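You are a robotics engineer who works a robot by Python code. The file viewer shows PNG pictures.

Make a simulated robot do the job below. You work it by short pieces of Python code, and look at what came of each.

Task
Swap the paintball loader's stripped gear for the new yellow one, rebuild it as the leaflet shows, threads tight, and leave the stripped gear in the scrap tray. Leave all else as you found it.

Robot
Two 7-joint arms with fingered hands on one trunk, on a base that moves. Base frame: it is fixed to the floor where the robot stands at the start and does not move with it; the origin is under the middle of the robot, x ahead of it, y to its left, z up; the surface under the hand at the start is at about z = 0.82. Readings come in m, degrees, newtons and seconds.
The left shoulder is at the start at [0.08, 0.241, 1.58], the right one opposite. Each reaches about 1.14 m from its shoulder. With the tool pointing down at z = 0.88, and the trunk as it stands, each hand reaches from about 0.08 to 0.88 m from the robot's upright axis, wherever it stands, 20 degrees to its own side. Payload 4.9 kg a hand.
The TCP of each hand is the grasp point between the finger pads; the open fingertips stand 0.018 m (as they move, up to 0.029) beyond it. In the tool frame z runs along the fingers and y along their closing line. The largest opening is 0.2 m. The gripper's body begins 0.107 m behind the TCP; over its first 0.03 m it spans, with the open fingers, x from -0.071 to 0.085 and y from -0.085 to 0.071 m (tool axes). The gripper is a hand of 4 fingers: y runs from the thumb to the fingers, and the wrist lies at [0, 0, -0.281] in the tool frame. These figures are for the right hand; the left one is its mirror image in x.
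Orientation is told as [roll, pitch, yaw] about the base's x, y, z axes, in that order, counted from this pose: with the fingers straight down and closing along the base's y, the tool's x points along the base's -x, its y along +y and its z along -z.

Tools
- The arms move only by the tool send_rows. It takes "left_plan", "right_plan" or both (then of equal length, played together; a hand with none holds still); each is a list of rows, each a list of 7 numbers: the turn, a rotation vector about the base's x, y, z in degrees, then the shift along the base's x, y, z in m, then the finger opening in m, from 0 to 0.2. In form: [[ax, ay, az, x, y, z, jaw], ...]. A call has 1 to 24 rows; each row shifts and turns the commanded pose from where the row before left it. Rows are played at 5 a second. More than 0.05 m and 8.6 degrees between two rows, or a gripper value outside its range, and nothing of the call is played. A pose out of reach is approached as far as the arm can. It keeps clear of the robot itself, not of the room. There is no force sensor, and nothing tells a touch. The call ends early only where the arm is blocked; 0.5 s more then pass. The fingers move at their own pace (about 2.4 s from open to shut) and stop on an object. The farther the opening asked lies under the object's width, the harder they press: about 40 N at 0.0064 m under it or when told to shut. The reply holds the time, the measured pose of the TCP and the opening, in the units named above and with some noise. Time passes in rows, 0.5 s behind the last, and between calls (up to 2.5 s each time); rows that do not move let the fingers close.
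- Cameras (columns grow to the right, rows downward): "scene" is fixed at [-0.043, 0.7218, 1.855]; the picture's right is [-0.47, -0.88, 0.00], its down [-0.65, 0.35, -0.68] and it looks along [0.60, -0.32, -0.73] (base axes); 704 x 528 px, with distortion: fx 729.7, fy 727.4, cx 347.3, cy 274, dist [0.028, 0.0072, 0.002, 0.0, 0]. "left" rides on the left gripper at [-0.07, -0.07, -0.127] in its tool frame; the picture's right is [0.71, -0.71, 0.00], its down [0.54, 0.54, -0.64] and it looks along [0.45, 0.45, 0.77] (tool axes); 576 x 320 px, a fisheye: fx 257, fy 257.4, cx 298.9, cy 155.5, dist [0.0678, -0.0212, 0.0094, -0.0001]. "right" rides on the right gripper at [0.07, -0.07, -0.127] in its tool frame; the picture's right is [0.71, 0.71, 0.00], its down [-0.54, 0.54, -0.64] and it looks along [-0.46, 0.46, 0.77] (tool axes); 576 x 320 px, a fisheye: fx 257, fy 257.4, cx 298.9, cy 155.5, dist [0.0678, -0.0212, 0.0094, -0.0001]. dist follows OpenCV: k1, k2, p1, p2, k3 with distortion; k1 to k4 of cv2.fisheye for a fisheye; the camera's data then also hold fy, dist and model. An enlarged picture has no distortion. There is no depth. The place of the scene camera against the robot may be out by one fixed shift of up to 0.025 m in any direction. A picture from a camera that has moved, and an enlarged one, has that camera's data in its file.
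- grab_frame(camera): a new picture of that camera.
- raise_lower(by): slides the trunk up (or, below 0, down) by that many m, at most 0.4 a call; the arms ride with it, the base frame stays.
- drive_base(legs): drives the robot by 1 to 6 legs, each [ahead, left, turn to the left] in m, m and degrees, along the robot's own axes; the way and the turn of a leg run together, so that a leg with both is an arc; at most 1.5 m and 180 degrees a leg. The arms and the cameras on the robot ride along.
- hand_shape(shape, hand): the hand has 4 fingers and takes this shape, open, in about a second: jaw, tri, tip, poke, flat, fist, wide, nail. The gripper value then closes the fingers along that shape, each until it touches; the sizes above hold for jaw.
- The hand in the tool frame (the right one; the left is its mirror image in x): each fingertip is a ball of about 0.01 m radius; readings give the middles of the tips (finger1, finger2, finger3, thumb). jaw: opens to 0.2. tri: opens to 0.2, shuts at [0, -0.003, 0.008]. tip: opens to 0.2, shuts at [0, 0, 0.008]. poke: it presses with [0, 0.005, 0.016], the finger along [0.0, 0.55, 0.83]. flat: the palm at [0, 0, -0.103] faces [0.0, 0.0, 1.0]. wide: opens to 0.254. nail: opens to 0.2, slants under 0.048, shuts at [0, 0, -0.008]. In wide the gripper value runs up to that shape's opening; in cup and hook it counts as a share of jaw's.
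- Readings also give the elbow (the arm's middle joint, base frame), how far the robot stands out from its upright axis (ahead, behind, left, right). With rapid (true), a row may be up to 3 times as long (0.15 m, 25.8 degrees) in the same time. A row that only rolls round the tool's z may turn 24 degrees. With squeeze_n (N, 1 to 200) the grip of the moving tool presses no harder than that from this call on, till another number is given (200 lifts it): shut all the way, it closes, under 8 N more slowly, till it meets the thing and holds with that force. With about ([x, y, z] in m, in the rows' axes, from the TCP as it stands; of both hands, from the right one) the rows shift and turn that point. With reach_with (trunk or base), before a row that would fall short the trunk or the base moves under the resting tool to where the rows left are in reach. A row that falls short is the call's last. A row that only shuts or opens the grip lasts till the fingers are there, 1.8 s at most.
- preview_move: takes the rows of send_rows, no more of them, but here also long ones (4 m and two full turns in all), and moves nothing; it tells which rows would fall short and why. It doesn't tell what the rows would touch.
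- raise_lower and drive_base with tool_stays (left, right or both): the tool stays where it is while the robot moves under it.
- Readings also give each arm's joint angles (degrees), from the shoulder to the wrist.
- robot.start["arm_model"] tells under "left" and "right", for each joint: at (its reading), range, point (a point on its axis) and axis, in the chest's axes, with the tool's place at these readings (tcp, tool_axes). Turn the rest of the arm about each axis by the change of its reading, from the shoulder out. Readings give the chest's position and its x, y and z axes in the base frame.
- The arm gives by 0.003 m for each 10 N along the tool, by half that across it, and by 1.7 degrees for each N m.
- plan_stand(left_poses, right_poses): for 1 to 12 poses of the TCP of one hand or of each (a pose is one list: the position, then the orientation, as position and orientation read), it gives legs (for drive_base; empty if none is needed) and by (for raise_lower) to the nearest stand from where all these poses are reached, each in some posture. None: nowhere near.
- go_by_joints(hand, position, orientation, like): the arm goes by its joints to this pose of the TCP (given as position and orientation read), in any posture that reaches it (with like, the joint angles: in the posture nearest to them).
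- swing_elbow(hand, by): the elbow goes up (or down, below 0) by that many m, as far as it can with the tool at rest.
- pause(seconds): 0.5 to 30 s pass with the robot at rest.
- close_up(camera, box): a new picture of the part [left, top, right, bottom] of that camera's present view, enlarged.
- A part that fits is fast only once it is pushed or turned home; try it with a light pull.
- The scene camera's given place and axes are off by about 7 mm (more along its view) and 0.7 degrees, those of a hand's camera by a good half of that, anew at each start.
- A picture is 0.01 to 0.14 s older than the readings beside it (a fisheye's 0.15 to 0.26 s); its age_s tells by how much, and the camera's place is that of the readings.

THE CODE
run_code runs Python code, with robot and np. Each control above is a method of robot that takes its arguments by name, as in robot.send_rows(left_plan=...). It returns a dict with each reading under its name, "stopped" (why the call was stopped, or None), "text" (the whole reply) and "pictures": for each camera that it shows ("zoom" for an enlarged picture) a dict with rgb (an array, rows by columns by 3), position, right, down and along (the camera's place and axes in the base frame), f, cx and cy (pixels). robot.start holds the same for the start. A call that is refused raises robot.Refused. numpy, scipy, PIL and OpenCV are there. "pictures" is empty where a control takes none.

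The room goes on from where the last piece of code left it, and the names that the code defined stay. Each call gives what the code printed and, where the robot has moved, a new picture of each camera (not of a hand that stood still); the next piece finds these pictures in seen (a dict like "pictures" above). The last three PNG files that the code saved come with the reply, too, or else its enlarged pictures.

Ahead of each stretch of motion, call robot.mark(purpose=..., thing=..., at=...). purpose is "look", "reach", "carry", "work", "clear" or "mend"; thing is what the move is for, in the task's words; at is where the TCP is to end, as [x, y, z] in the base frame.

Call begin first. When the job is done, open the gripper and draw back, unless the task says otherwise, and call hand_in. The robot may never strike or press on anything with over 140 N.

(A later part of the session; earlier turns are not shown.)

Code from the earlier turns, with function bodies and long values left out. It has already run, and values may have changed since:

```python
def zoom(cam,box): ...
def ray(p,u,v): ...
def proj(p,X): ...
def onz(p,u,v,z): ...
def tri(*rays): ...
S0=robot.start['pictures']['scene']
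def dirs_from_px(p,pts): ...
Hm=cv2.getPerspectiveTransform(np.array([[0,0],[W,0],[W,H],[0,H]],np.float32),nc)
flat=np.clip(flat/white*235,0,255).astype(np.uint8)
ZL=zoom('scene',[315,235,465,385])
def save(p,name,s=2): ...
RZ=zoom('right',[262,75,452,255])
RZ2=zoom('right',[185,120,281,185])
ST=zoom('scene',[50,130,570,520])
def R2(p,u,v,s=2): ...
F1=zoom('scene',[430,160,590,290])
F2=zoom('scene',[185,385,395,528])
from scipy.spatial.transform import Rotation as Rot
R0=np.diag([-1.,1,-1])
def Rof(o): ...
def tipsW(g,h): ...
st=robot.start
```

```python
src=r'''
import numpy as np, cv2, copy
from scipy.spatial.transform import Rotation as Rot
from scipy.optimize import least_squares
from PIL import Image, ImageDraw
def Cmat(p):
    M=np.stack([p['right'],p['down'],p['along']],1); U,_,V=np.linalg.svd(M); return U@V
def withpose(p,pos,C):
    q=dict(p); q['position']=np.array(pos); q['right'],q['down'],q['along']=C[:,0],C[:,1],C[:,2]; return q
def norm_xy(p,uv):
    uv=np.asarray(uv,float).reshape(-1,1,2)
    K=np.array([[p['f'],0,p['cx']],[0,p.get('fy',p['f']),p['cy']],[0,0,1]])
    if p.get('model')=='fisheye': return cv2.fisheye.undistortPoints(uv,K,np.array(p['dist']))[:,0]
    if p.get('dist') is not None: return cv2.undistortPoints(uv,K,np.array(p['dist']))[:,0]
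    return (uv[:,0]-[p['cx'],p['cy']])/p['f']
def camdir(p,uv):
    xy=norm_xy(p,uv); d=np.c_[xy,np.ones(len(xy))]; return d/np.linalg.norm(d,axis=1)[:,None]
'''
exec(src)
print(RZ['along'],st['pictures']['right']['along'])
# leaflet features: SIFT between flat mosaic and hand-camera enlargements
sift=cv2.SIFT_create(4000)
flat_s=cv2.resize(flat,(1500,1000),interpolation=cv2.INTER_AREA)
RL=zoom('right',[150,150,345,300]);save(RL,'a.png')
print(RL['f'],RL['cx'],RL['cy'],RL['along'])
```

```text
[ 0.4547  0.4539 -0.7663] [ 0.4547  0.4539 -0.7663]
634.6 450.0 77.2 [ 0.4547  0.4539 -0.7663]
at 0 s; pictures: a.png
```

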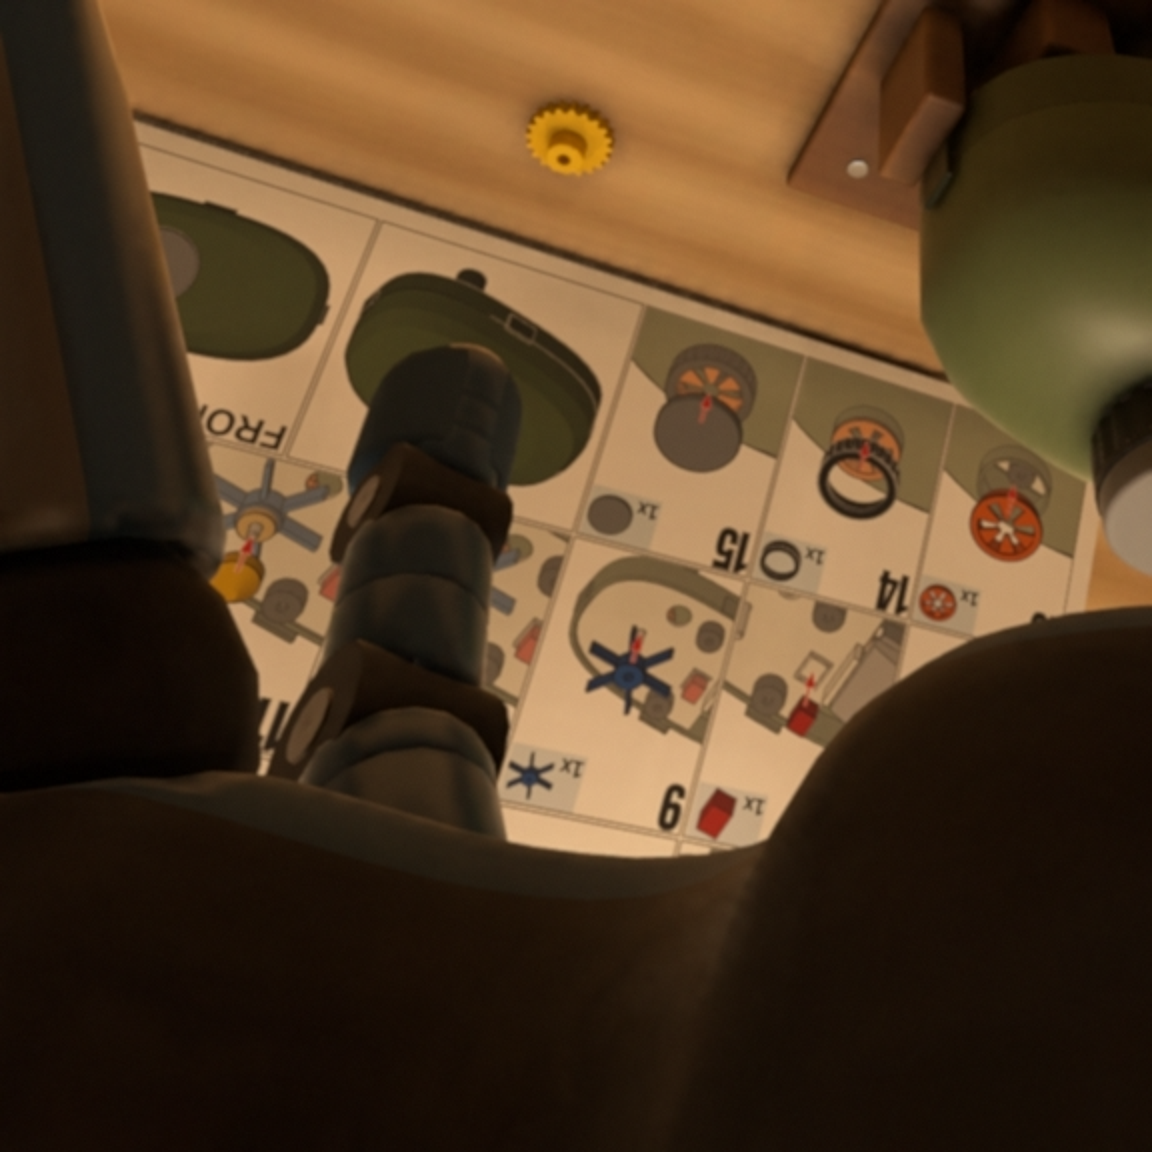

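```python
src2=r'''
flat_g=cv2.cvtColor(flat_s,cv2.COLOR_RGB2GRAY).astype(np.float32)
Hs=Hm@np.array([[2,0,.5],[0,2,.5],[0,0,1]])   # flat_s px -> scene normalised coordinates
fg_b=cv2.GaussianBlur(flat_g,(0,0),2.0)
mask=np.ones(flat_g.shape,np.uint8)*255; mask[560:,:350]=0; mask[:,:70]=0
LP=cv2.goodFeaturesToTrack(fg_b,220,0.03,38,mask=mask,blockSize=15)[:,0].round().astype(int)
LP=LP[(LP[:,0]>45)&(LP[:,0]<1455)&(LP[:,1]>45)&(LP[:,1]<955)]
def hom(H,P):
    P=np.atleast_2d(P).astype(float); Q=np.c_[P,np.ones(len(P))]@H.T; return Q[:,:2]/Q[:,2:]
def leafmatch(p,H,sr=14,thr=0.85):
    g=cv2.cvtColor(p['rgb'],cv2.COLOR_RGB2GRAY).astype(np.float32)
    w=cv2.warpPerspective(g,H,(1500,1000),flags=cv2.INTER_CUBIC|cv2.WARP_INVERSE_MAP)
    fp=cv2.copyMakeBorder(fg_b,60,60,60,60,cv2.BORDER_REPLICATE); w=cv2.copyMakeBorder(w,60,60,60,60,cv2.BORDER_CONSTANT)
    out=[];h=28
    for i,(x,y) in enumerate(LP):
        T=fp[y+60-h:y+61+h,x+60-h:x+61+h]; S=w[y+60-h-sr:y+61+h+sr,x+60-h-sr:x+61+h+sr]
        if S.min()<=0: continue
        c=cv2.matchTemplate(S,T,cv2.TM_CCOEFF_NORMED); _,m,_,(a,b)=cv2.minMaxLoc(c)
        if m<thr or a in(0,2*sr) or b in (0,2*sr): continue
        dx=.5*(c[b,a-1]-c[b,a+1])/(c[b,a-1]-2*m+c[b,a+1]); dy=.5*(c[b-1,a]-c[b+1,a])/(c[b-1,a]-2*m+c[b+1,a])
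        out.append((i,)+tuple(hom(H,[x+a+dx-sr,y+b+dy-sr])[0]))
    out=np.array(out).reshape(-1,3)
    if len(out)>=8:
        H2,inl=cv2.findHomography(LP[out[:,0].astype(int)].astype(float),out[:,1:],cv2.RANSAC,1.0)
        out=out[inl[:,0]>0]
    return out
'''
exec(src2)
H0,_=cv2.findHomography(np.array([(1138,977),(793,983),(562,988),(786,698),(550,703),(539,407)],float),np.array([(380,223),(643,306),(806,358),(576,536),(748,580),(678,841)],float)/2)
m0=leafmatch(RL,H0); print(len(LP),len(m0))
H1,_=cv2.findHomography(LP[m0[:,0].astype(int)].astype(float),m0[:,1:]); print(np.std(hom(H1,LP[m0[:,0].astype(int)])-m0[:,1:],axis=0))
def cd(p,u,v,s=2): return camdir(p,[(u+.5)/s-.5,(v+.5)/s-.5])[0]
# rough scene correction
Cs0=Cmat(S0);ps0=np.array(S0['position'])
tr=tipsW(st,'right');tl=tipsW(st,'left')
known=[(cd(F1,1057,908),tr[0]),(cd(F1,244,747),tr[1]),(cd(F1,384,248),tr[2]),(cd(F1,1133,385),tr[3]),(cd(F2,165,660),tl[1]),(cd(F2,1003,897),tl[2])]
pairs=[(cd(ZL,830,59),cd(RZ2,295,311,1)),(cd(ZL,699,180),cd(RZ,542,899)),(cd(ZL,1132,522),cd(RZ,291,167)),(cd(ZL,738,629),cd(RZ,770,577)),(cd(ZL,862,524),cd(RZ,619,519))]
xy=hom(Hs,LP[m0[:,0].astype(int)]);ds=np.c_[xy,np.ones(len(xy))];ds/=np.linalg.norm(ds,axis=1)[:,None]
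pairs+=list(zip(ds,camdir(RL,m0[:,1:])))
Cr0=Cmat(RZ);pr0=np.array(RZ['position'])
def unpack(x): return ps0+x[:3],Rot.from_rotvec(x[3:6]).as_matrix()@Cs0,pr0+x[6:9],Rot.from_rotvec(x[9:12]).as_matrix()@Cr0
def res(x):
    ps,Cs,pr,Cr=unpack(x);r=[]
    for d,X in known: r+=list(np.cross(X-ps,Cs@d)/0.002)
    for a,b in pairs:
        n=np.cross(Cs@a,Cr@b);r.append((pr-ps)@n/np.linalg.norm(n)/0.0005)
    return np.r_[r,x[:3]/0.015,x[3:6]/0.008,x[6:9]/0.0025,x[9:12]/0.005]
sol=least_squares(res,np.zeros(12));print(sol.x,np.round(sol.fun[:30],1))
ps,Cs,pr,Cr=unpack(sol.x)
for a,b in pairs[:5]: print(tri((ps,Cs@a),(pr,Cr@b)))
Ppl=np.array([tri((ps,Cs@a),(pr,Cr@b))[0] for a,b in pairs[5:]]);U,S_,V=np.linalg.svd(Ppl-Ppl.mean(0));print(Ppl.mean(0),V[2],S_)
```

```text
197 54
[0.128  0.1436]
[-0.0059 -0.0055 -0.0064 -0.0035  0.0001 -0.0071  0.0006  0.0006 -0.      0.0014  0.0009 -0.0023] [-0.2  0.6 -0.6  1.1 -0.2  0.9  0.1 -0.4  0.4 -0.5 -0.1 -0.3  0.  -0.5  0.  -0.8  0.7 -0.5 -0.  -0.1 -2.  -1.8  2.4  0.1 -0.3  0.2  0.2 -0.2 -0.  -0.3]
(array([0.7953, 0.1158, 0.834 ]), [1.4004748411150665e-06, 1.4004748412403476e-06])
(array([0.6559, 0.2498, 0.9775]), [1.3057272532642054e-05, 1.3057272532842933e-05])
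(array([0.6171, 0.1322, 0.8251]), [0.0005054016532551894, 0.000505401653255055])
(array([0.5849, 0.277 , 0.9007]), [0.00043857291246227113, 0.0004385729124621721])
(array([0.6009, 0.2327, 0.8992]), [0.0006088236630540187, 0.0006088236630540882])
[0.8704 0.2279 0.9094] [-0.818  -0.2724  0.5066] [0.5066 0.3516 0.0009]
at 0 s; pictures: none, as the robot has not moved
```

```python
SC=dict(pos=ps.copy(),C=Cs.copy())
def S(p): return withpose(p,SC['pos'],SC['C'])
RZc=withpose(RZ,pr,Cr)
c1=onz(RZc,291/2,167/2,0.825);c2=onz(RZc,978/2,475/2,0.825);c3=onz(RZc,85/2,542/2,0.825)
print(c1,c2,c3,np.degrees(np.arctan2(*(c2-c1)[1::-1])),np.degrees(np.arctan2(*(c3-c1)[1::-1])),np.linalg.norm(c2-c1),np.linalg.norm(c3-c1),(c2+c3)/2)
TH=np.radians(19.7);U_=np.array([np.cos(TH),np.sin(TH),0]);V_=np.array([-np.sin(TH),np.cos(TH),0])
def uv(P): P=np.array(P);return np.array([P@U_,P@V_,P[2]])
def W(u,v,z): return u*U_+v*V_+np.array([0,0,z])
for n,(a,b) in dict(tl=(45,597),r=(1335,255),far=(1010,95),edge1=(1290,380),edge2=(600,1045),edge3=(500,1010),leafR=(1039,182),leafL=(735,415),tray1=(350,707),tray2=(420,830),tray3=(500,627),stand=(482,340),gear=(966,318)).items():
    print(n,uv(onz(S(ST),a/2,b/2,0.82 if 'tray' not in n else 0.845)))
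print('cap',uv([0.6559,0.2498,0.9775]),'cradle',uv((c2+c3)/2))
# arm model
AM=st['arm_model']
def fk(h,q):
    m=AM[h];R=np.eye(3);t=np.zeros(3);pts=[]
    for i in range(7):
        a=R@np.array(m['axis'][i]);a/=np.linalg.norm(a);p=R@np.array(m['point'][i])+t;pts.append(p)
        Ri=Rot.from_rotvec(a*np.radians(q[i]-m['at'][i])).as_matrix();R=Ri@R;t=Ri@(t-p)+p
    return R@np.array(m['tcp'])+t,R@np.array(m['tool_axes']).T,np.array(pts)
p,R,pts=fk('right',AM['right']['at']);print(np.linalg.norm(pts[3]-pts[1]),np.linalg.norm(pts[5]-pts[3]))
for q4 in (2,20,40,60):
    q=list(AM['right']['at']);q[3]=q4;pts=fk('right',q)[2];print(q4,np.linalg.norm(pts[5]-pts[1]))
```

```text
[0.6166 0.1322 0.825 ] [0.5345 0.364  0.825 ] [0.7553 0.1818 0.825 ] 109.50746391261644 19.69412663870605 0.245872395079467 0.14726970152338345 [0.6449 0.2729 0.825 ]
tl [1.0743 0.4407 0.82  ]
r [ 0.6204 -0.4025  0.82  ]
far [ 0.9243 -0.3907  0.82  ]
edge1 [ 0.5753 -0.2667  0.82  ]
edge2 [0.5873 0.4127 0.82  ]
edge3 [0.643  0.4354 0.82  ]
leafR [ 0.8401 -0.3189  0.82  ]
leafL [0.8493 0.0245 0.82  ]
tray1 [0.844 0.371 0.845]
tray2 [0.748  0.3982 0.845 ]
tray3 [0.8206 0.2701 0.845 ]
stand [1.0378 0.0939 0.82  ]
gear [ 0.7881 -0.1605  0.82  ]
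cap [0.7017 0.0141 0.9775] cradle [0.6991 0.0395 0.825 ]
0.44904400675212225 0.41495979323303117
2 0.8613334286061801
20 0.8613555702211274
40 0.8365620838139799
60 0.7863955310962937
at 0 s; pictures: none, as the robot has not moved
```

```python
def show(p,name,s=2,pts=(),lines=(),gamma=1.0,gain=1.0):
    a=(np.clip(p['rgb']/255.*gain,0,1)**gamma*255).astype(np.uint8)
    im=Image.fromarray(a);im=im.resize((int(im.width*s),int(im.height*s)),Image.BICUBIC);d=ImageDraw.Draw(im)
    for X in pts:
        u,v=(proj(p,X)[0]+.5)*s-.5; d.line([u-6,v,u+6,v],fill=(255,0,255));d.line([u,v-6,u,v+6],fill=(255,0,255))
    for L in lines:
        q=(proj(p,L)+.5)*s-.5
        for u,v in q: d.ellipse([u-1,v-1,u+1,v+1],fill=(0,255,255))
    im.save(name)
def oval(u0,v0,z,a,b,n,N=120):
    t=np.linspace(0,2*np.pi,N);c,s=np.cos(t),np.sin(t)
    return np.array([W(u0+b*np.sign(si)*abs(si)**(2/n),v0+a*np.sign(ci)*abs(ci)**(2/n),z) for ci,si in zip(c,s)])
def circ(X,r,N=48):
    t=np.linspace(0,2*np.pi,N,endpoint=False);return np.array(X)+r*np.c_[np.cos(t),np.sin(t),0*t]
L=[oval(.699,.040,.888,.106,.057,2.6),circ([0.6559,0.2498,0.9775],.0275)]
show(S(ZL),'a.png',lines=L,gamma=.6);show(RZc,'b.png',lines=L,gamma=.55)
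```

```text
at 0 s; pictures: a.png, b.png
```

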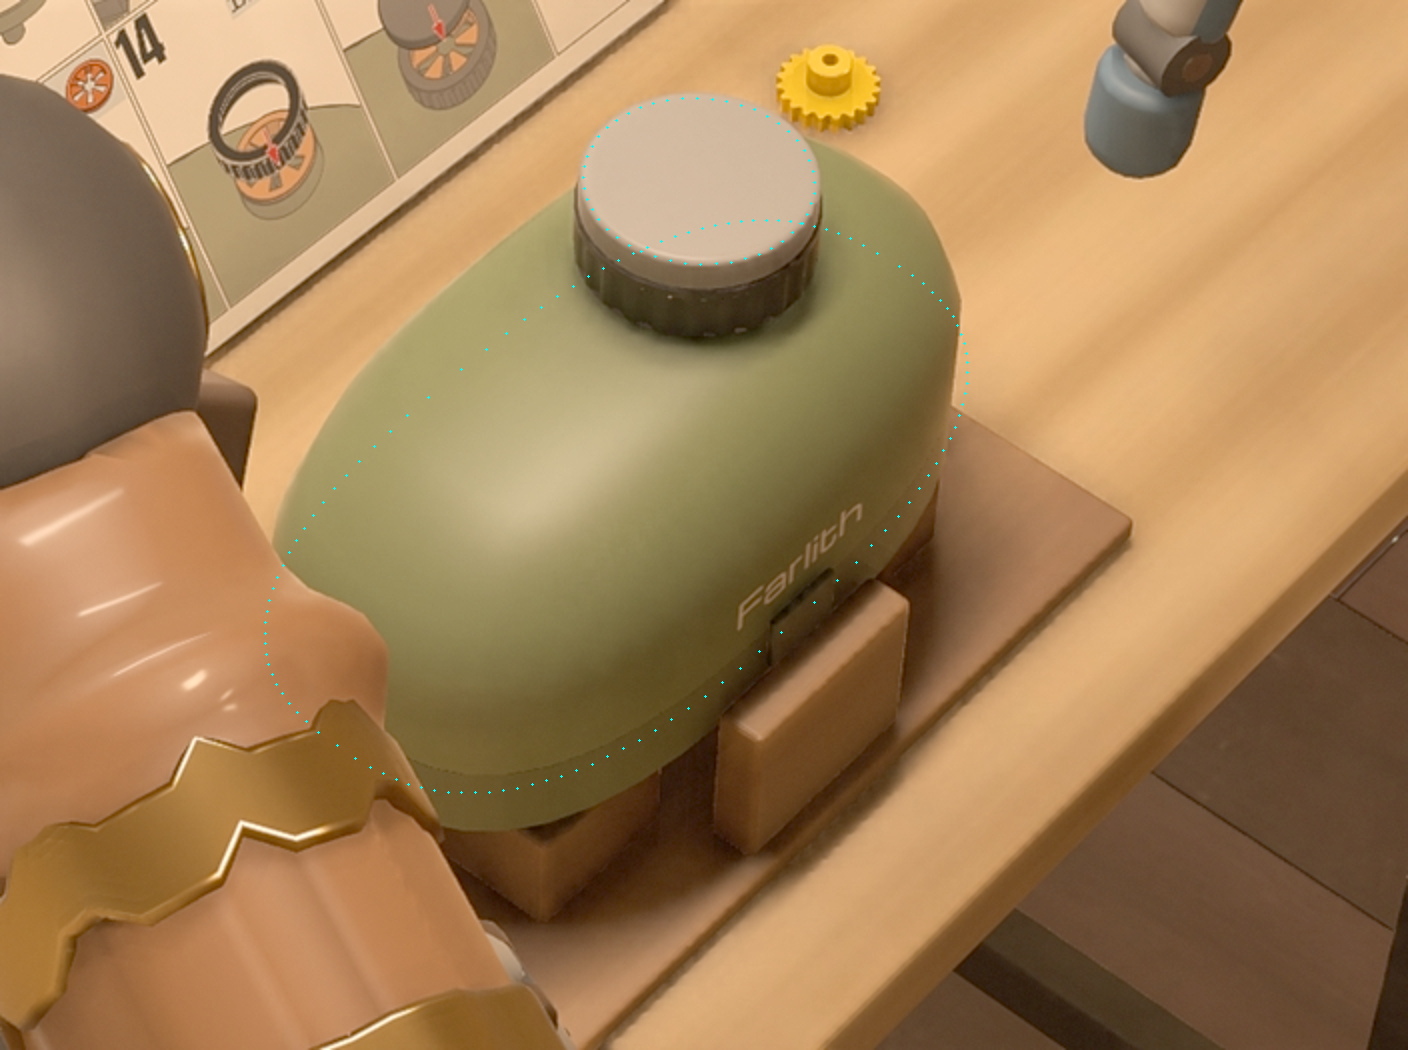

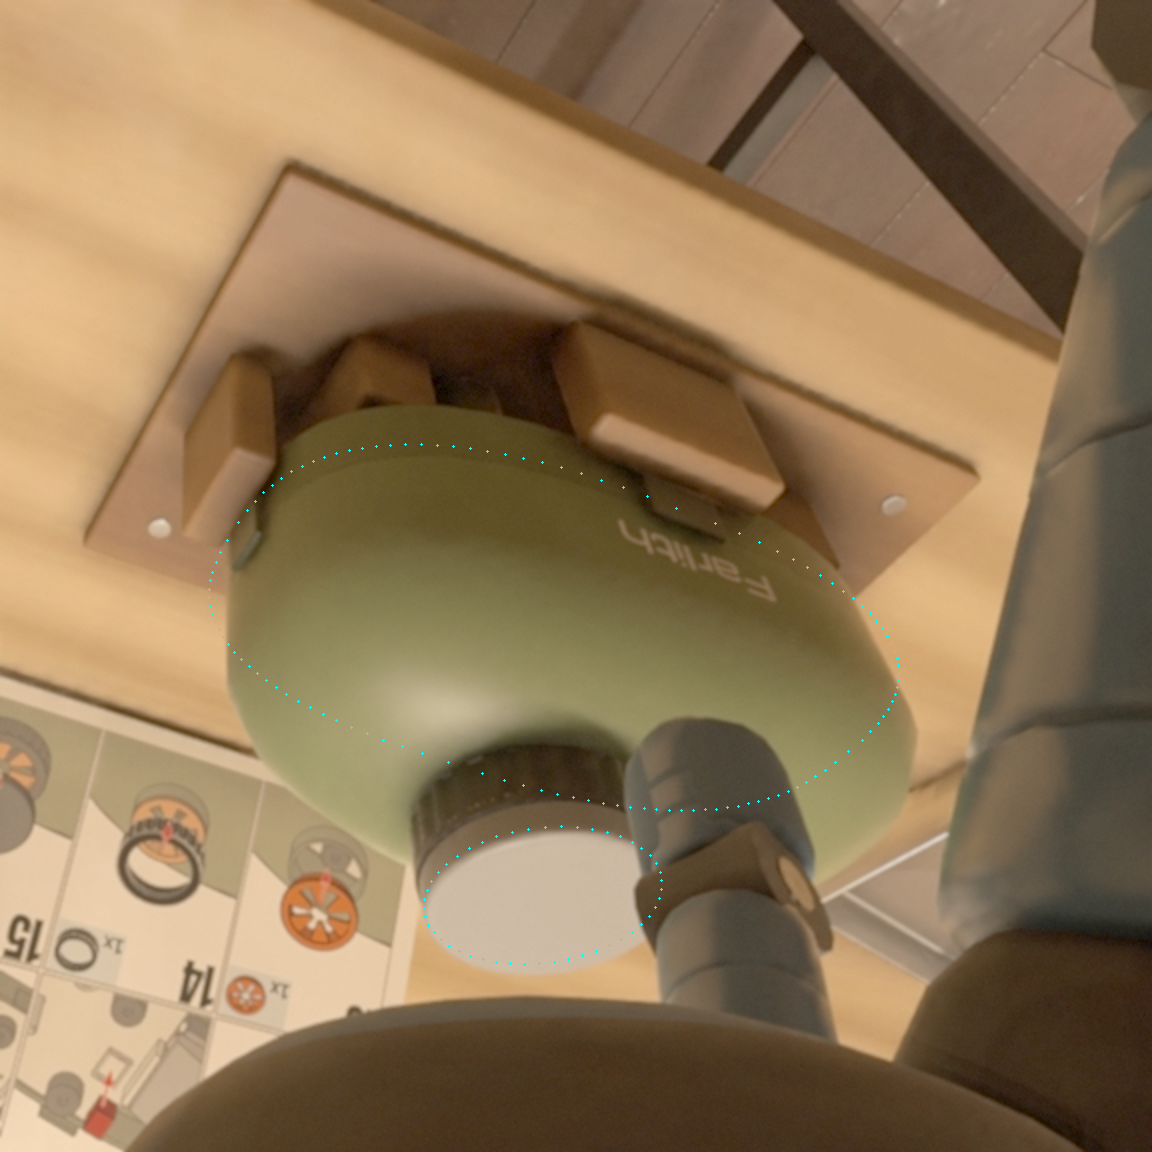

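```python
robot.mark(purpose='reach',thing='paintball loader cover',at=[0.577,0.398,1.036])
g=robot.drive_base(legs=[[0.1075,0.041,28]])
print(g['text'])
```

```text
time_s: 1.9
left_position: [0.1915, 0.7345, 1.0464]
left_orientation: [-0.1, 0.0, 27.8]
left_opening: 0.2
left_shape: jaw
left_fingertips: [[-0.1095, 0.0003, 0.0082], [-0.0001, 0.1097, 0.0083], [0.1099, 0.0003, 0.0067], [0.0003, -0.1102, 0.0076]]
left_joint angles: [-64.2, -39.7, 82.3, 119.4, 41.6, -107.6, 89.3]
left_elbow: [-0.1474, 0.5154, 1.2343]
right_position: [0.5779, 0.3945, 1.0359]
right_orientation: [0.0, 0.2, 27.7]
right_opening: 0.1999
right_shape: jaw
right_fingertips: [[0.1082, 0.0, 0.0087], [-0.0002, 0.1088, 0.0082], [-0.1097, 0.0002, 0.0079], [0.0004, -0.1101, 0.0082]]
right_joint angles: [-44.6, 21.4, 17.0, 95.1, -6.8, -115.4, -64.2]
right_elbow: [0.3469, 0.0755, 1.1798]
trunk travel left (down, up): [-0.598, 0.242]
robot x, y, heading: [0.0897, 0.0674, 27.6]
stands out: [0.702, 0.3, 0.667, 0.349]
chest position: [0.0953, 0.0688, 1.5791]
chest axes: [[0.885, 0.4656, -0.0016], [-0.4656, 0.885, -0.0015], [0.0007, 0.002, 1.0]]
at 2 s; pictures: scene, right, left
```

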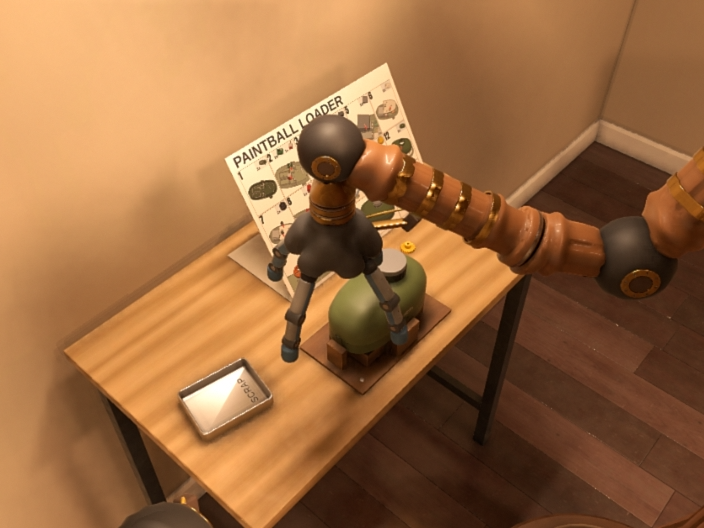

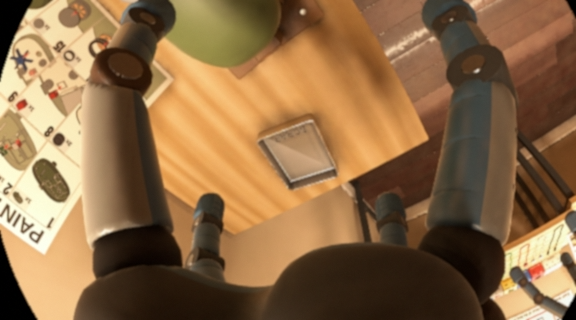

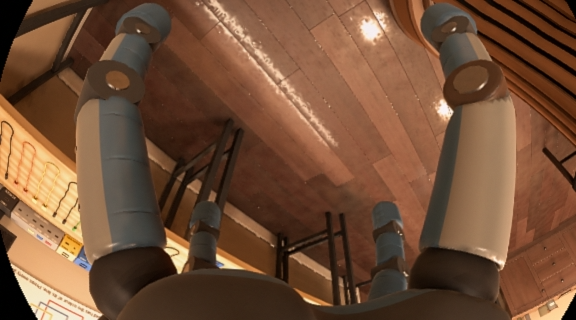

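```python
G1=g
V1a=zoom('right',[0,0,130,260]);save(V1a,'a.png')
V1b=zoom('right',[170,0,400,230]);save(V1b,'b.png')
ST1=zoom('scene',[160,290,400,470]);save(ST1,'c.png')
for p in (V1a,V1b): print({k:v for k,v in p.items() if k!='rgb'})
# camera pose implied by reading
Rt=Rof(g['right_orientation']);print(np.array(g['right_position'])+Rt@[.07,-.07,-.127], Rt.T@Cmat(V1b), Rt.T@(V1b['position']-np.array(g['right_position'])))
Rt=Rof(st['right_orientation']);print(Rt.T@Cmat(RZ), Rt.T@(RZ['position']-np.array(st['right_position'])))
```

```text
{'position': array([0.5493, 0.3007, 1.1636]), 'right': array([-0.9552,  0.2961,  0.0004]), 'down': array([0.2275, 0.7331, 0.6409]), 'along': array([ 0.1895,  0.6123, -0.7675]), 'f': 134.3, 'cx': 287.8, 'cy': 287.8, 'age_s': 0.181}
{'position': array([0.5493, 0.3007, 1.1636]), 'right': array([-0.9552,  0.2961,  0.0004]), 'down': array([0.2275, 0.7331, 0.6409]), 'along': array([ 0.1895,  0.6123, -0.7675]), 'f': 540.1, 'cx': 327.3, 'cy': 399.0, 'age_s': 0.181}
[0.5489 0.3002 1.1631] [[ 0.7081 -0.54   -0.4551]
 [ 0.7062  0.5433  0.454 ]
 [ 0.0021 -0.6428  0.766 ]] [ 0.0694 -0.0698 -0.1275]
[[ 0.7058 -0.5403 -0.4582]
 [ 0.7084  0.54    0.4544]
 [ 0.0019 -0.6453  0.7639]] [ 0.0674 -0.068  -0.1283]
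at 2 s; pictures: a.png, b.png, c.png
```

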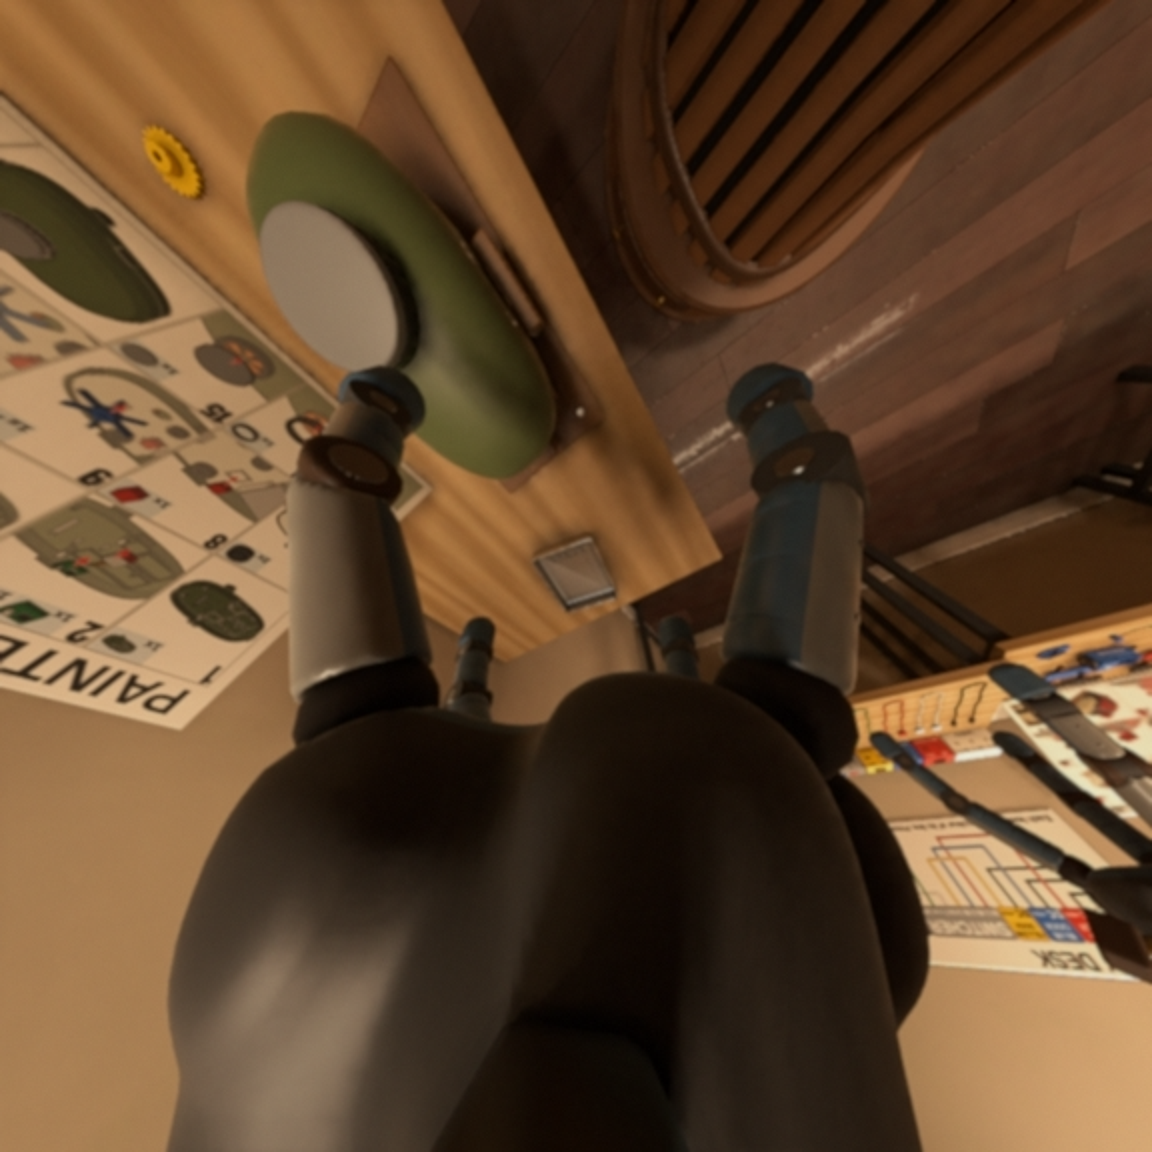

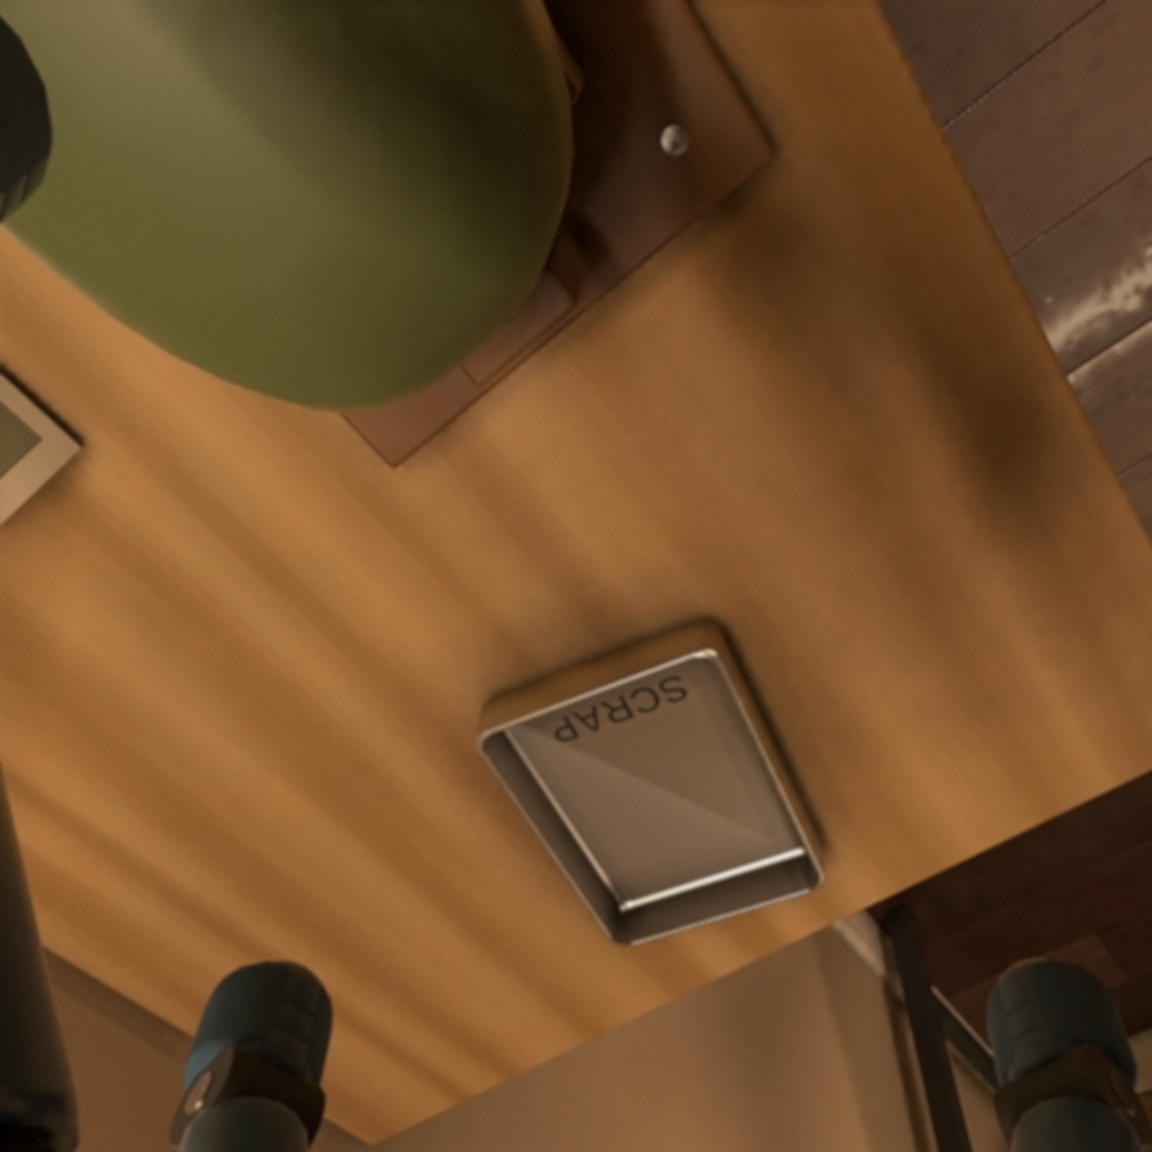

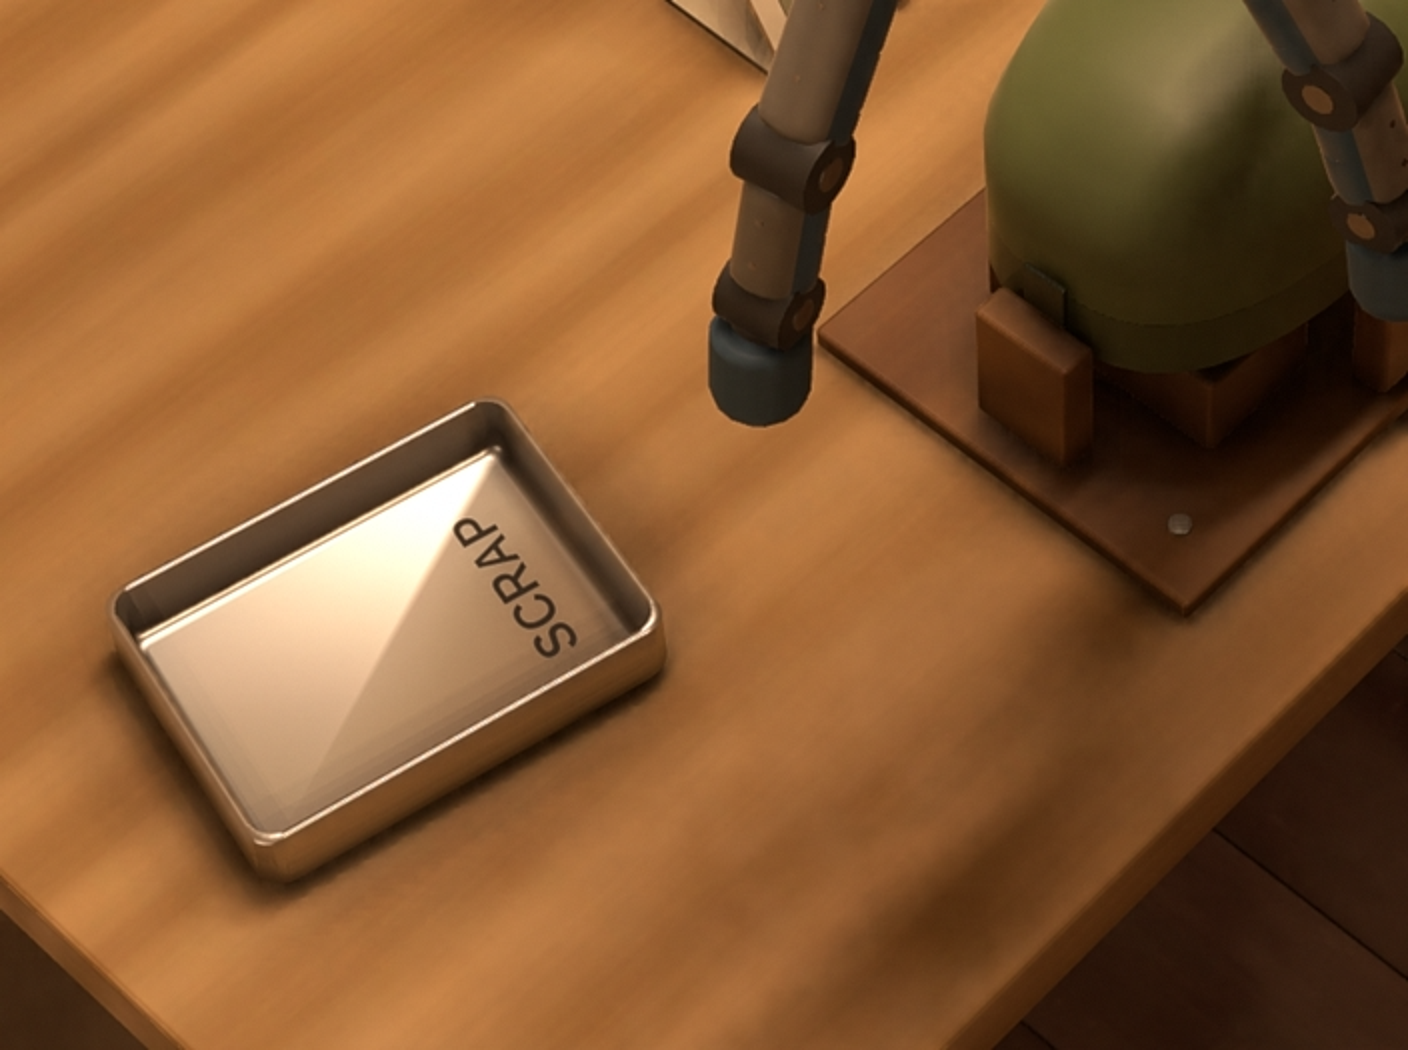

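```python
src3=r'''
VIEWS={};OBS=[];LOBS=[];PT0={};KNOWN=[]
xy=hom(Hs,LP);LD=np.c_[xy,np.ones(len(xy))];LD/=np.linalg.norm(LD,axis=1)[:,None]
def vid(p):
    if np.linalg.norm(np.array(p['position'])-ps0)<1e-6: return 'scene'
    k=tuple(np.round(np.r_[p['position'],p['along'],p['right']],4))
    if k not in VIEWS: VIEWS[k]=(np.array(p['position']),Cmat(p))
    return k
def ob(name,p,u,v,s=2,sig=1.0):
    OBS.append((vid(p),name,cd(p,u,v,s),sig*2/s/2/p['f']))
CAL=dict(scene=sol.x[:6].copy(),mount=np.zeros(6),plane=np.array([-.818,-.2724,.5066])/(np.array([-.818,-.2724,.5066])@[0.8704,0.2279,0.9094]),views={},pts={})
def campose(k,cal=None,pv=True):
    cal=cal or CAL
    if k=='scene': x=cal['scene'];return ps0+x[:3],Rot.from_rotvec(x[3:]).as_matrix()@Cs0
    pos,C=VIEWS[k];m=cal['mount'];e=cal['views'].get(k,np.zeros(6)) if pv else np.zeros(6)
    tcp=pos+C@np.array([0,-.006,.161]);Re=Rot.from_rotvec(e[3:]).as_matrix()
    return tcp+Re@(pos+C@m[:3]-tcp)+e[:3],Re@C@Rot.from_rotvec(m[3:]).as_matrix()
def K_(p,pv=True): return withpose(p,*campose(vid(p),pv=pv))
def leaf3d(cal=None,idx=slice(None)):
    cal=cal or CAL;o,C=campose('scene',cal);d=LD[idx]@C.T;n=cal['plane']
    return o+d*((1-o@n)/(d@n))[:,None]
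def addleaf(p):
    X=leaf3d();q=K_(p);ok=((X-q['position'])@q['along'])>0.05
    H,_=cv2.findHomography(LP[ok].astype(float),proj(q,X[ok]))
    m=leafmatch(p,H,sr=22)
    if len(m)>=6: LOBS.append((vid(p),m[:,0].astype(int),camdir(p,m[:,1:]),0.3/p['f']))
    return len(m)
SP,SR=0.0007,0.0015
def BA(verbose=True):
    ks=[k for k in VIEWS if any(o[0]==k for o in OBS+LOBS)]
    names=sorted({o[1] for o in OBS if len({q[0] for q in OBS if q[1]==o[1]})>=2})
    for n in names:
        if n not in CAL['pts']: CAL['pts'][n]=tri(*[(campose(o[0])[0],campose(o[0])[1]@o[2]) for o in OBS if o[1]==n])[0]
    def un(x):
        c=dict(scene=x[:6],mount=x[6:12],plane=x[12:15],views={k:x[15+6*i:21+6*i] for i,k in enumerate(ks)})
        b=15+6*len(ks);c['pts']={n:x[b+3*i:b+3*i+3] for i,n in enumerate(names)};return c
    def f(x):
        c=un(x);P={k:campose(k,c) for k in ks+['scene']};r=[]
        for k,n,d,sg in OBS:
            if n in c['pts']:
                o,C=P[k];w=(c['pts'][n]-o)@C;r.append((w[:2]/w[2]-d[:2]/d[2])/sg)
        X=leaf3d(c)
        for k,idx,d,sg in LOBS:
            o,C=P[k];w=(X[idx]-o)@C;r.append(((w[:,:2]/w[:,2:]-d[:,:2]/d[:,2:])/sg).ravel())
        o,C=P['scene']
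        for d,Xk in KNOWN: r.append(np.cross(Xk-o,C@d)/0.003)
        r+=[x[:3]/.015,x[3:6]/.008,x[6:9]/.003,x[9:12]/.006]
        for k in ks: r+=[c['views'][k][:3]/SP,c['views'][k][3:]/SR]
        return np.concatenate(r)
    x0=np.concatenate([CAL['scene'],CAL['mount'],CAL['plane']]+[CAL['views'].get(k,np.zeros(6)) for k in ks]+[CAL['pts'][n] for n in names])
    s=least_squares(f,x0,loss='soft_l1',f_scale=2.5,x_scale=0.001)
    c=un(s.x.copy());CAL.update(c)
    if verbose:
        cov=np.linalg.pinv(s.jac.T@s.jac);sd=np.sqrt(np.diag(cov))
        print('rms',np.sqrt(np.mean(s.fun**2)),'scene',c['scene'],'mount',c['mount'],'+-',sd[6:12])
        for k in ks: print('  view',np.round(k[:3],3),np.round(c['views'][k][:3]*1000,1),np.round(np.degrees(c['views'][k][3:]),2))
        b=15+6*len(ks);j=0;rs={}
        for k,n,d,sg in OBS:
            if n in c['pts']: rs.setdefault(n,[]).append(round(float(np.linalg.norm(s.fun[j:j+2])),1));j+=2
        for i,n in enumerate(names): print('  ',n,c['pts'][n],'uv',uv(c['pts'][n])[:2],'sd mm',np.round(sd[b+3*i:b+3*i+3]*1000,1),rs[n])
def S(p): return K_(p)
'''
exec(src3)
KNOWN+=known
print(addleaf(RL))
ob('gear',ZL,830,59);ob('gear',RZ2,295,311,1)
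ob('c_nr',ZL,1132,522,sig=2);ob('c_nr',RZ,291,167,sig=2)
ob('F',ZL,738,629,sig=2);ob('F',RZ,770,577,sig=2)
ob('screw_nl',RZ,894,505,sig=1.5);ob('screw_nl',ST1,1180,524,sig=1.5);ob('screw_nl',V1b,674,140,sig=1.5)
ob('c_nl',RZ,978,475,sig=2);ob('c_nl',ST1,1187,610,sig=3);ob('c_nl',V1b,772,151,sig=3)
ob('c_fl',ST1,818,332,sig=2);ob('c_fl',V1b,393,466,sig=2)
ob('trayP',ST1,455,543,sig=3);ob('trayP',V1b,566,741,sig=3)
Va=zoom('right',[45,10,115,110]);Vb=zoom('right',[5,110,85,220]);print(Va['f'],Vb['f'],addleaf(Va),addleaf(Vb));save(Va,'a.png',1);save(Vb,'b.png',1)
BA()
```

```text
54
775.8 661.6 14 21
rms 0.5201045657640432 scene [-0.0073 -0.0102 -0.0071 -0.0021 -0.0006 -0.0032] mount [-0.0009  0.0009  0.0021  0.0009 -0.003   0.0024] +- [0.0022 0.0019 0.0018 0.0027 0.0031 0.0028]
  view [ 0.516 -0.001  1.164] [-0.3 -0.2 -0.1] [-0.01  0.02 -0.01]
  view [0.549 0.301 1.164] [0.2 0.4 0. ] [ 0.01 -0.01 -0.01]
   F [0.5866 0.2758 0.8992] uv [0.6452 0.062 ] sd mm [2.2 1.6 2.9] [0.6, 0.7]
   c_fl [0.6755 0.413  0.8221] uv [0.7752 0.1612] sd mm [2.8 1.7 3.4] [0.1, 0.1]
   c_nl [0.5365 0.3633 0.8221] uv [0.6275 0.1612] sd mm [2.3 1.6 3.2] [0.3, 0.3, 0.4]
   c_nr [0.6189 0.1313 0.8236] uv [ 0.6269 -0.085 ] sd mm [2.3 2.  3.1] [1.3, 1.3]
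   gear [0.7982 0.115  0.8314] uv [ 0.7903 -0.1608] sd mm [2.9 2.2 3.1] [0.5, 0.5]
   screw_nl [0.561  0.3521 0.8257] uv [0.6468 0.1424] sd mm [2.3 1.5 3.1] [0.5, 0.4, 0.7]
   trayP [0.6613 0.5379 0.8164] uv [0.8039 0.2835] sd mm [3.1 1.9 3.7] [0.8, 1.1]
at 2 s; pictures: a.png, b.png
```

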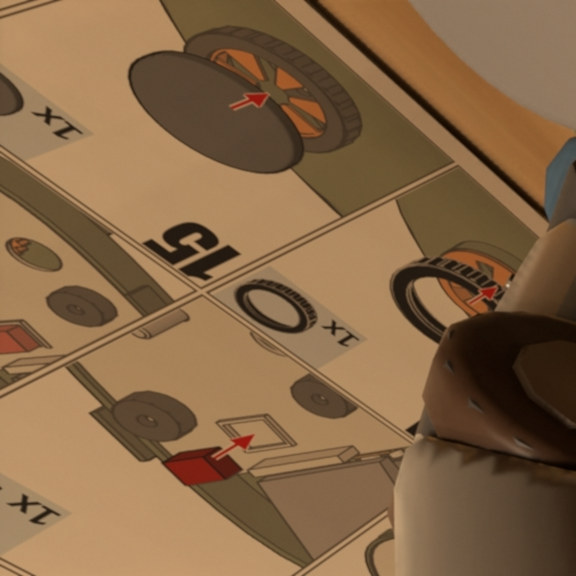

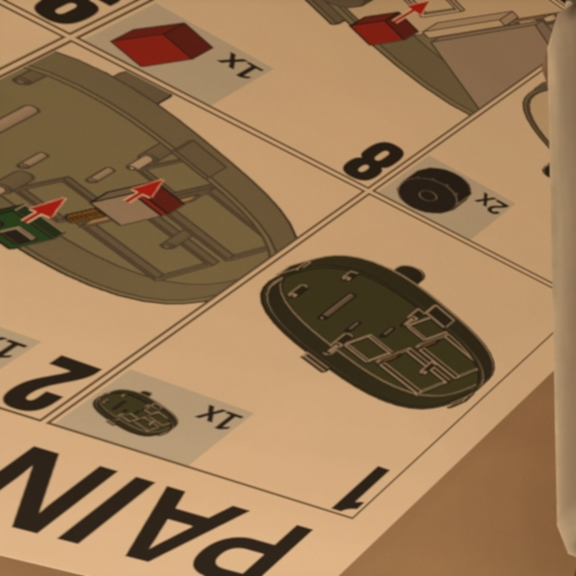

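```python
def plan(p,z,ur,vr,ppm=1500,name=None,gamma=1.0,grid=0.05,marks=()):
    us=np.arange(ur[1],ur[0],-1/ppm);vs=np.arange(vr[1],vr[0],-1/ppm)
    UU,VV=np.meshgrid(us,vs,indexing='ij');X=UU[...,None]*U_+VV[...,None]*V_+np.array([0,0,z])
    q=proj(p,X.reshape(-1,3)).reshape(len(us),len(vs),2).astype(np.float32)
    a=cv2.remap(p['rgb'],q[...,0],q[...,1],cv2.INTER_CUBIC);a=((a/255.)**gamma*255).astype(np.uint8)
    im=Image.fromarray(a);d=ImageDraw.Draw(im)
    if grid:
        for u in np.arange(np.ceil(ur[0]/grid)*grid,ur[1],grid):
            d.text((2,(ur[1]-u)*ppm),'%.3f'%u,fill=(255,255,255))
            for v in np.arange(np.ceil(vr[0]/grid)*grid,vr[1],grid):
                x,y=(vr[1]-v)*ppm,(ur[1]-u)*ppm;d.line([x-3,y,x+3,y],fill=(0,255,255));d.line([x,y-3,x,y+3],fill=(0,255,255))
        for v in np.arange(np.ceil(vr[0]/grid)*grid,vr[1],grid): d.text(((vr[1]-v)*ppm,2),'%.3f'%v,fill=(255,255,255))
    for (u,v,r_) in marks:
        x,y=(vr[1]-v)*ppm,(ur[1]-u)*ppm;d.ellipse([x-r_*ppm,y-r_*ppm,x+r_*ppm,y+r_*ppm],outline=(255,0,255))
    if name: im.save(name)
    return im
plan(S(G1['pictures']['scene']),0.817,(0.53,1.1),(-0.45,0.48),name='a.png')
for a,b in [((665,615),(714,650)),((262,845),(823,884)),((487,397),(480,742)),((109,603),(622,946))]:
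    X,e=tri(R2(S(ST1),*a),R2(K_(V1b),*b));print(uv(X),e)
```

```text
Traceback (most recent call last):
  File "code16", line 17, in <module>
    plan(S(G1['pictures']['scene']),0.817,(0.53,1.1),(-0.45,0.48),name='a.png')
           ~~~~~~~~~~~~~~^^^^^^^^^
KeyError: 'scene'
at 2 s; pictures: none, as the robot has not moved
```

```python
SC1=robot.grab_frame(camera='scene')['pictures']['scene']
plan(S(SC1),0.817,(0.53,1.1),(-0.45,0.48),name='a.png')
for a,b in [((665,615),(714,650)),((262,845),(823,884)),((487,397),(480,742)),((109,603),(622,946))]:
    X,e=tri(R2(S(ST1),*a),R2(K_(V1b),*b));print(uv(X),e)
```

```text
[0.7256 0.2709 0.8427] [0.00032536196148174977, 0.0003253619614815931]
[0.7556 0.393  0.8396] [0.00010351009053592183, 0.00010351009053608894]
[0.8192 0.2523 0.8404] [0.0006704825022060836, 0.0006704825022062782]
[0.8456 0.3717 0.8405] [0.0002447032195693386, 0.00024470321956939997]
at 2 s; pictures: a.png
```

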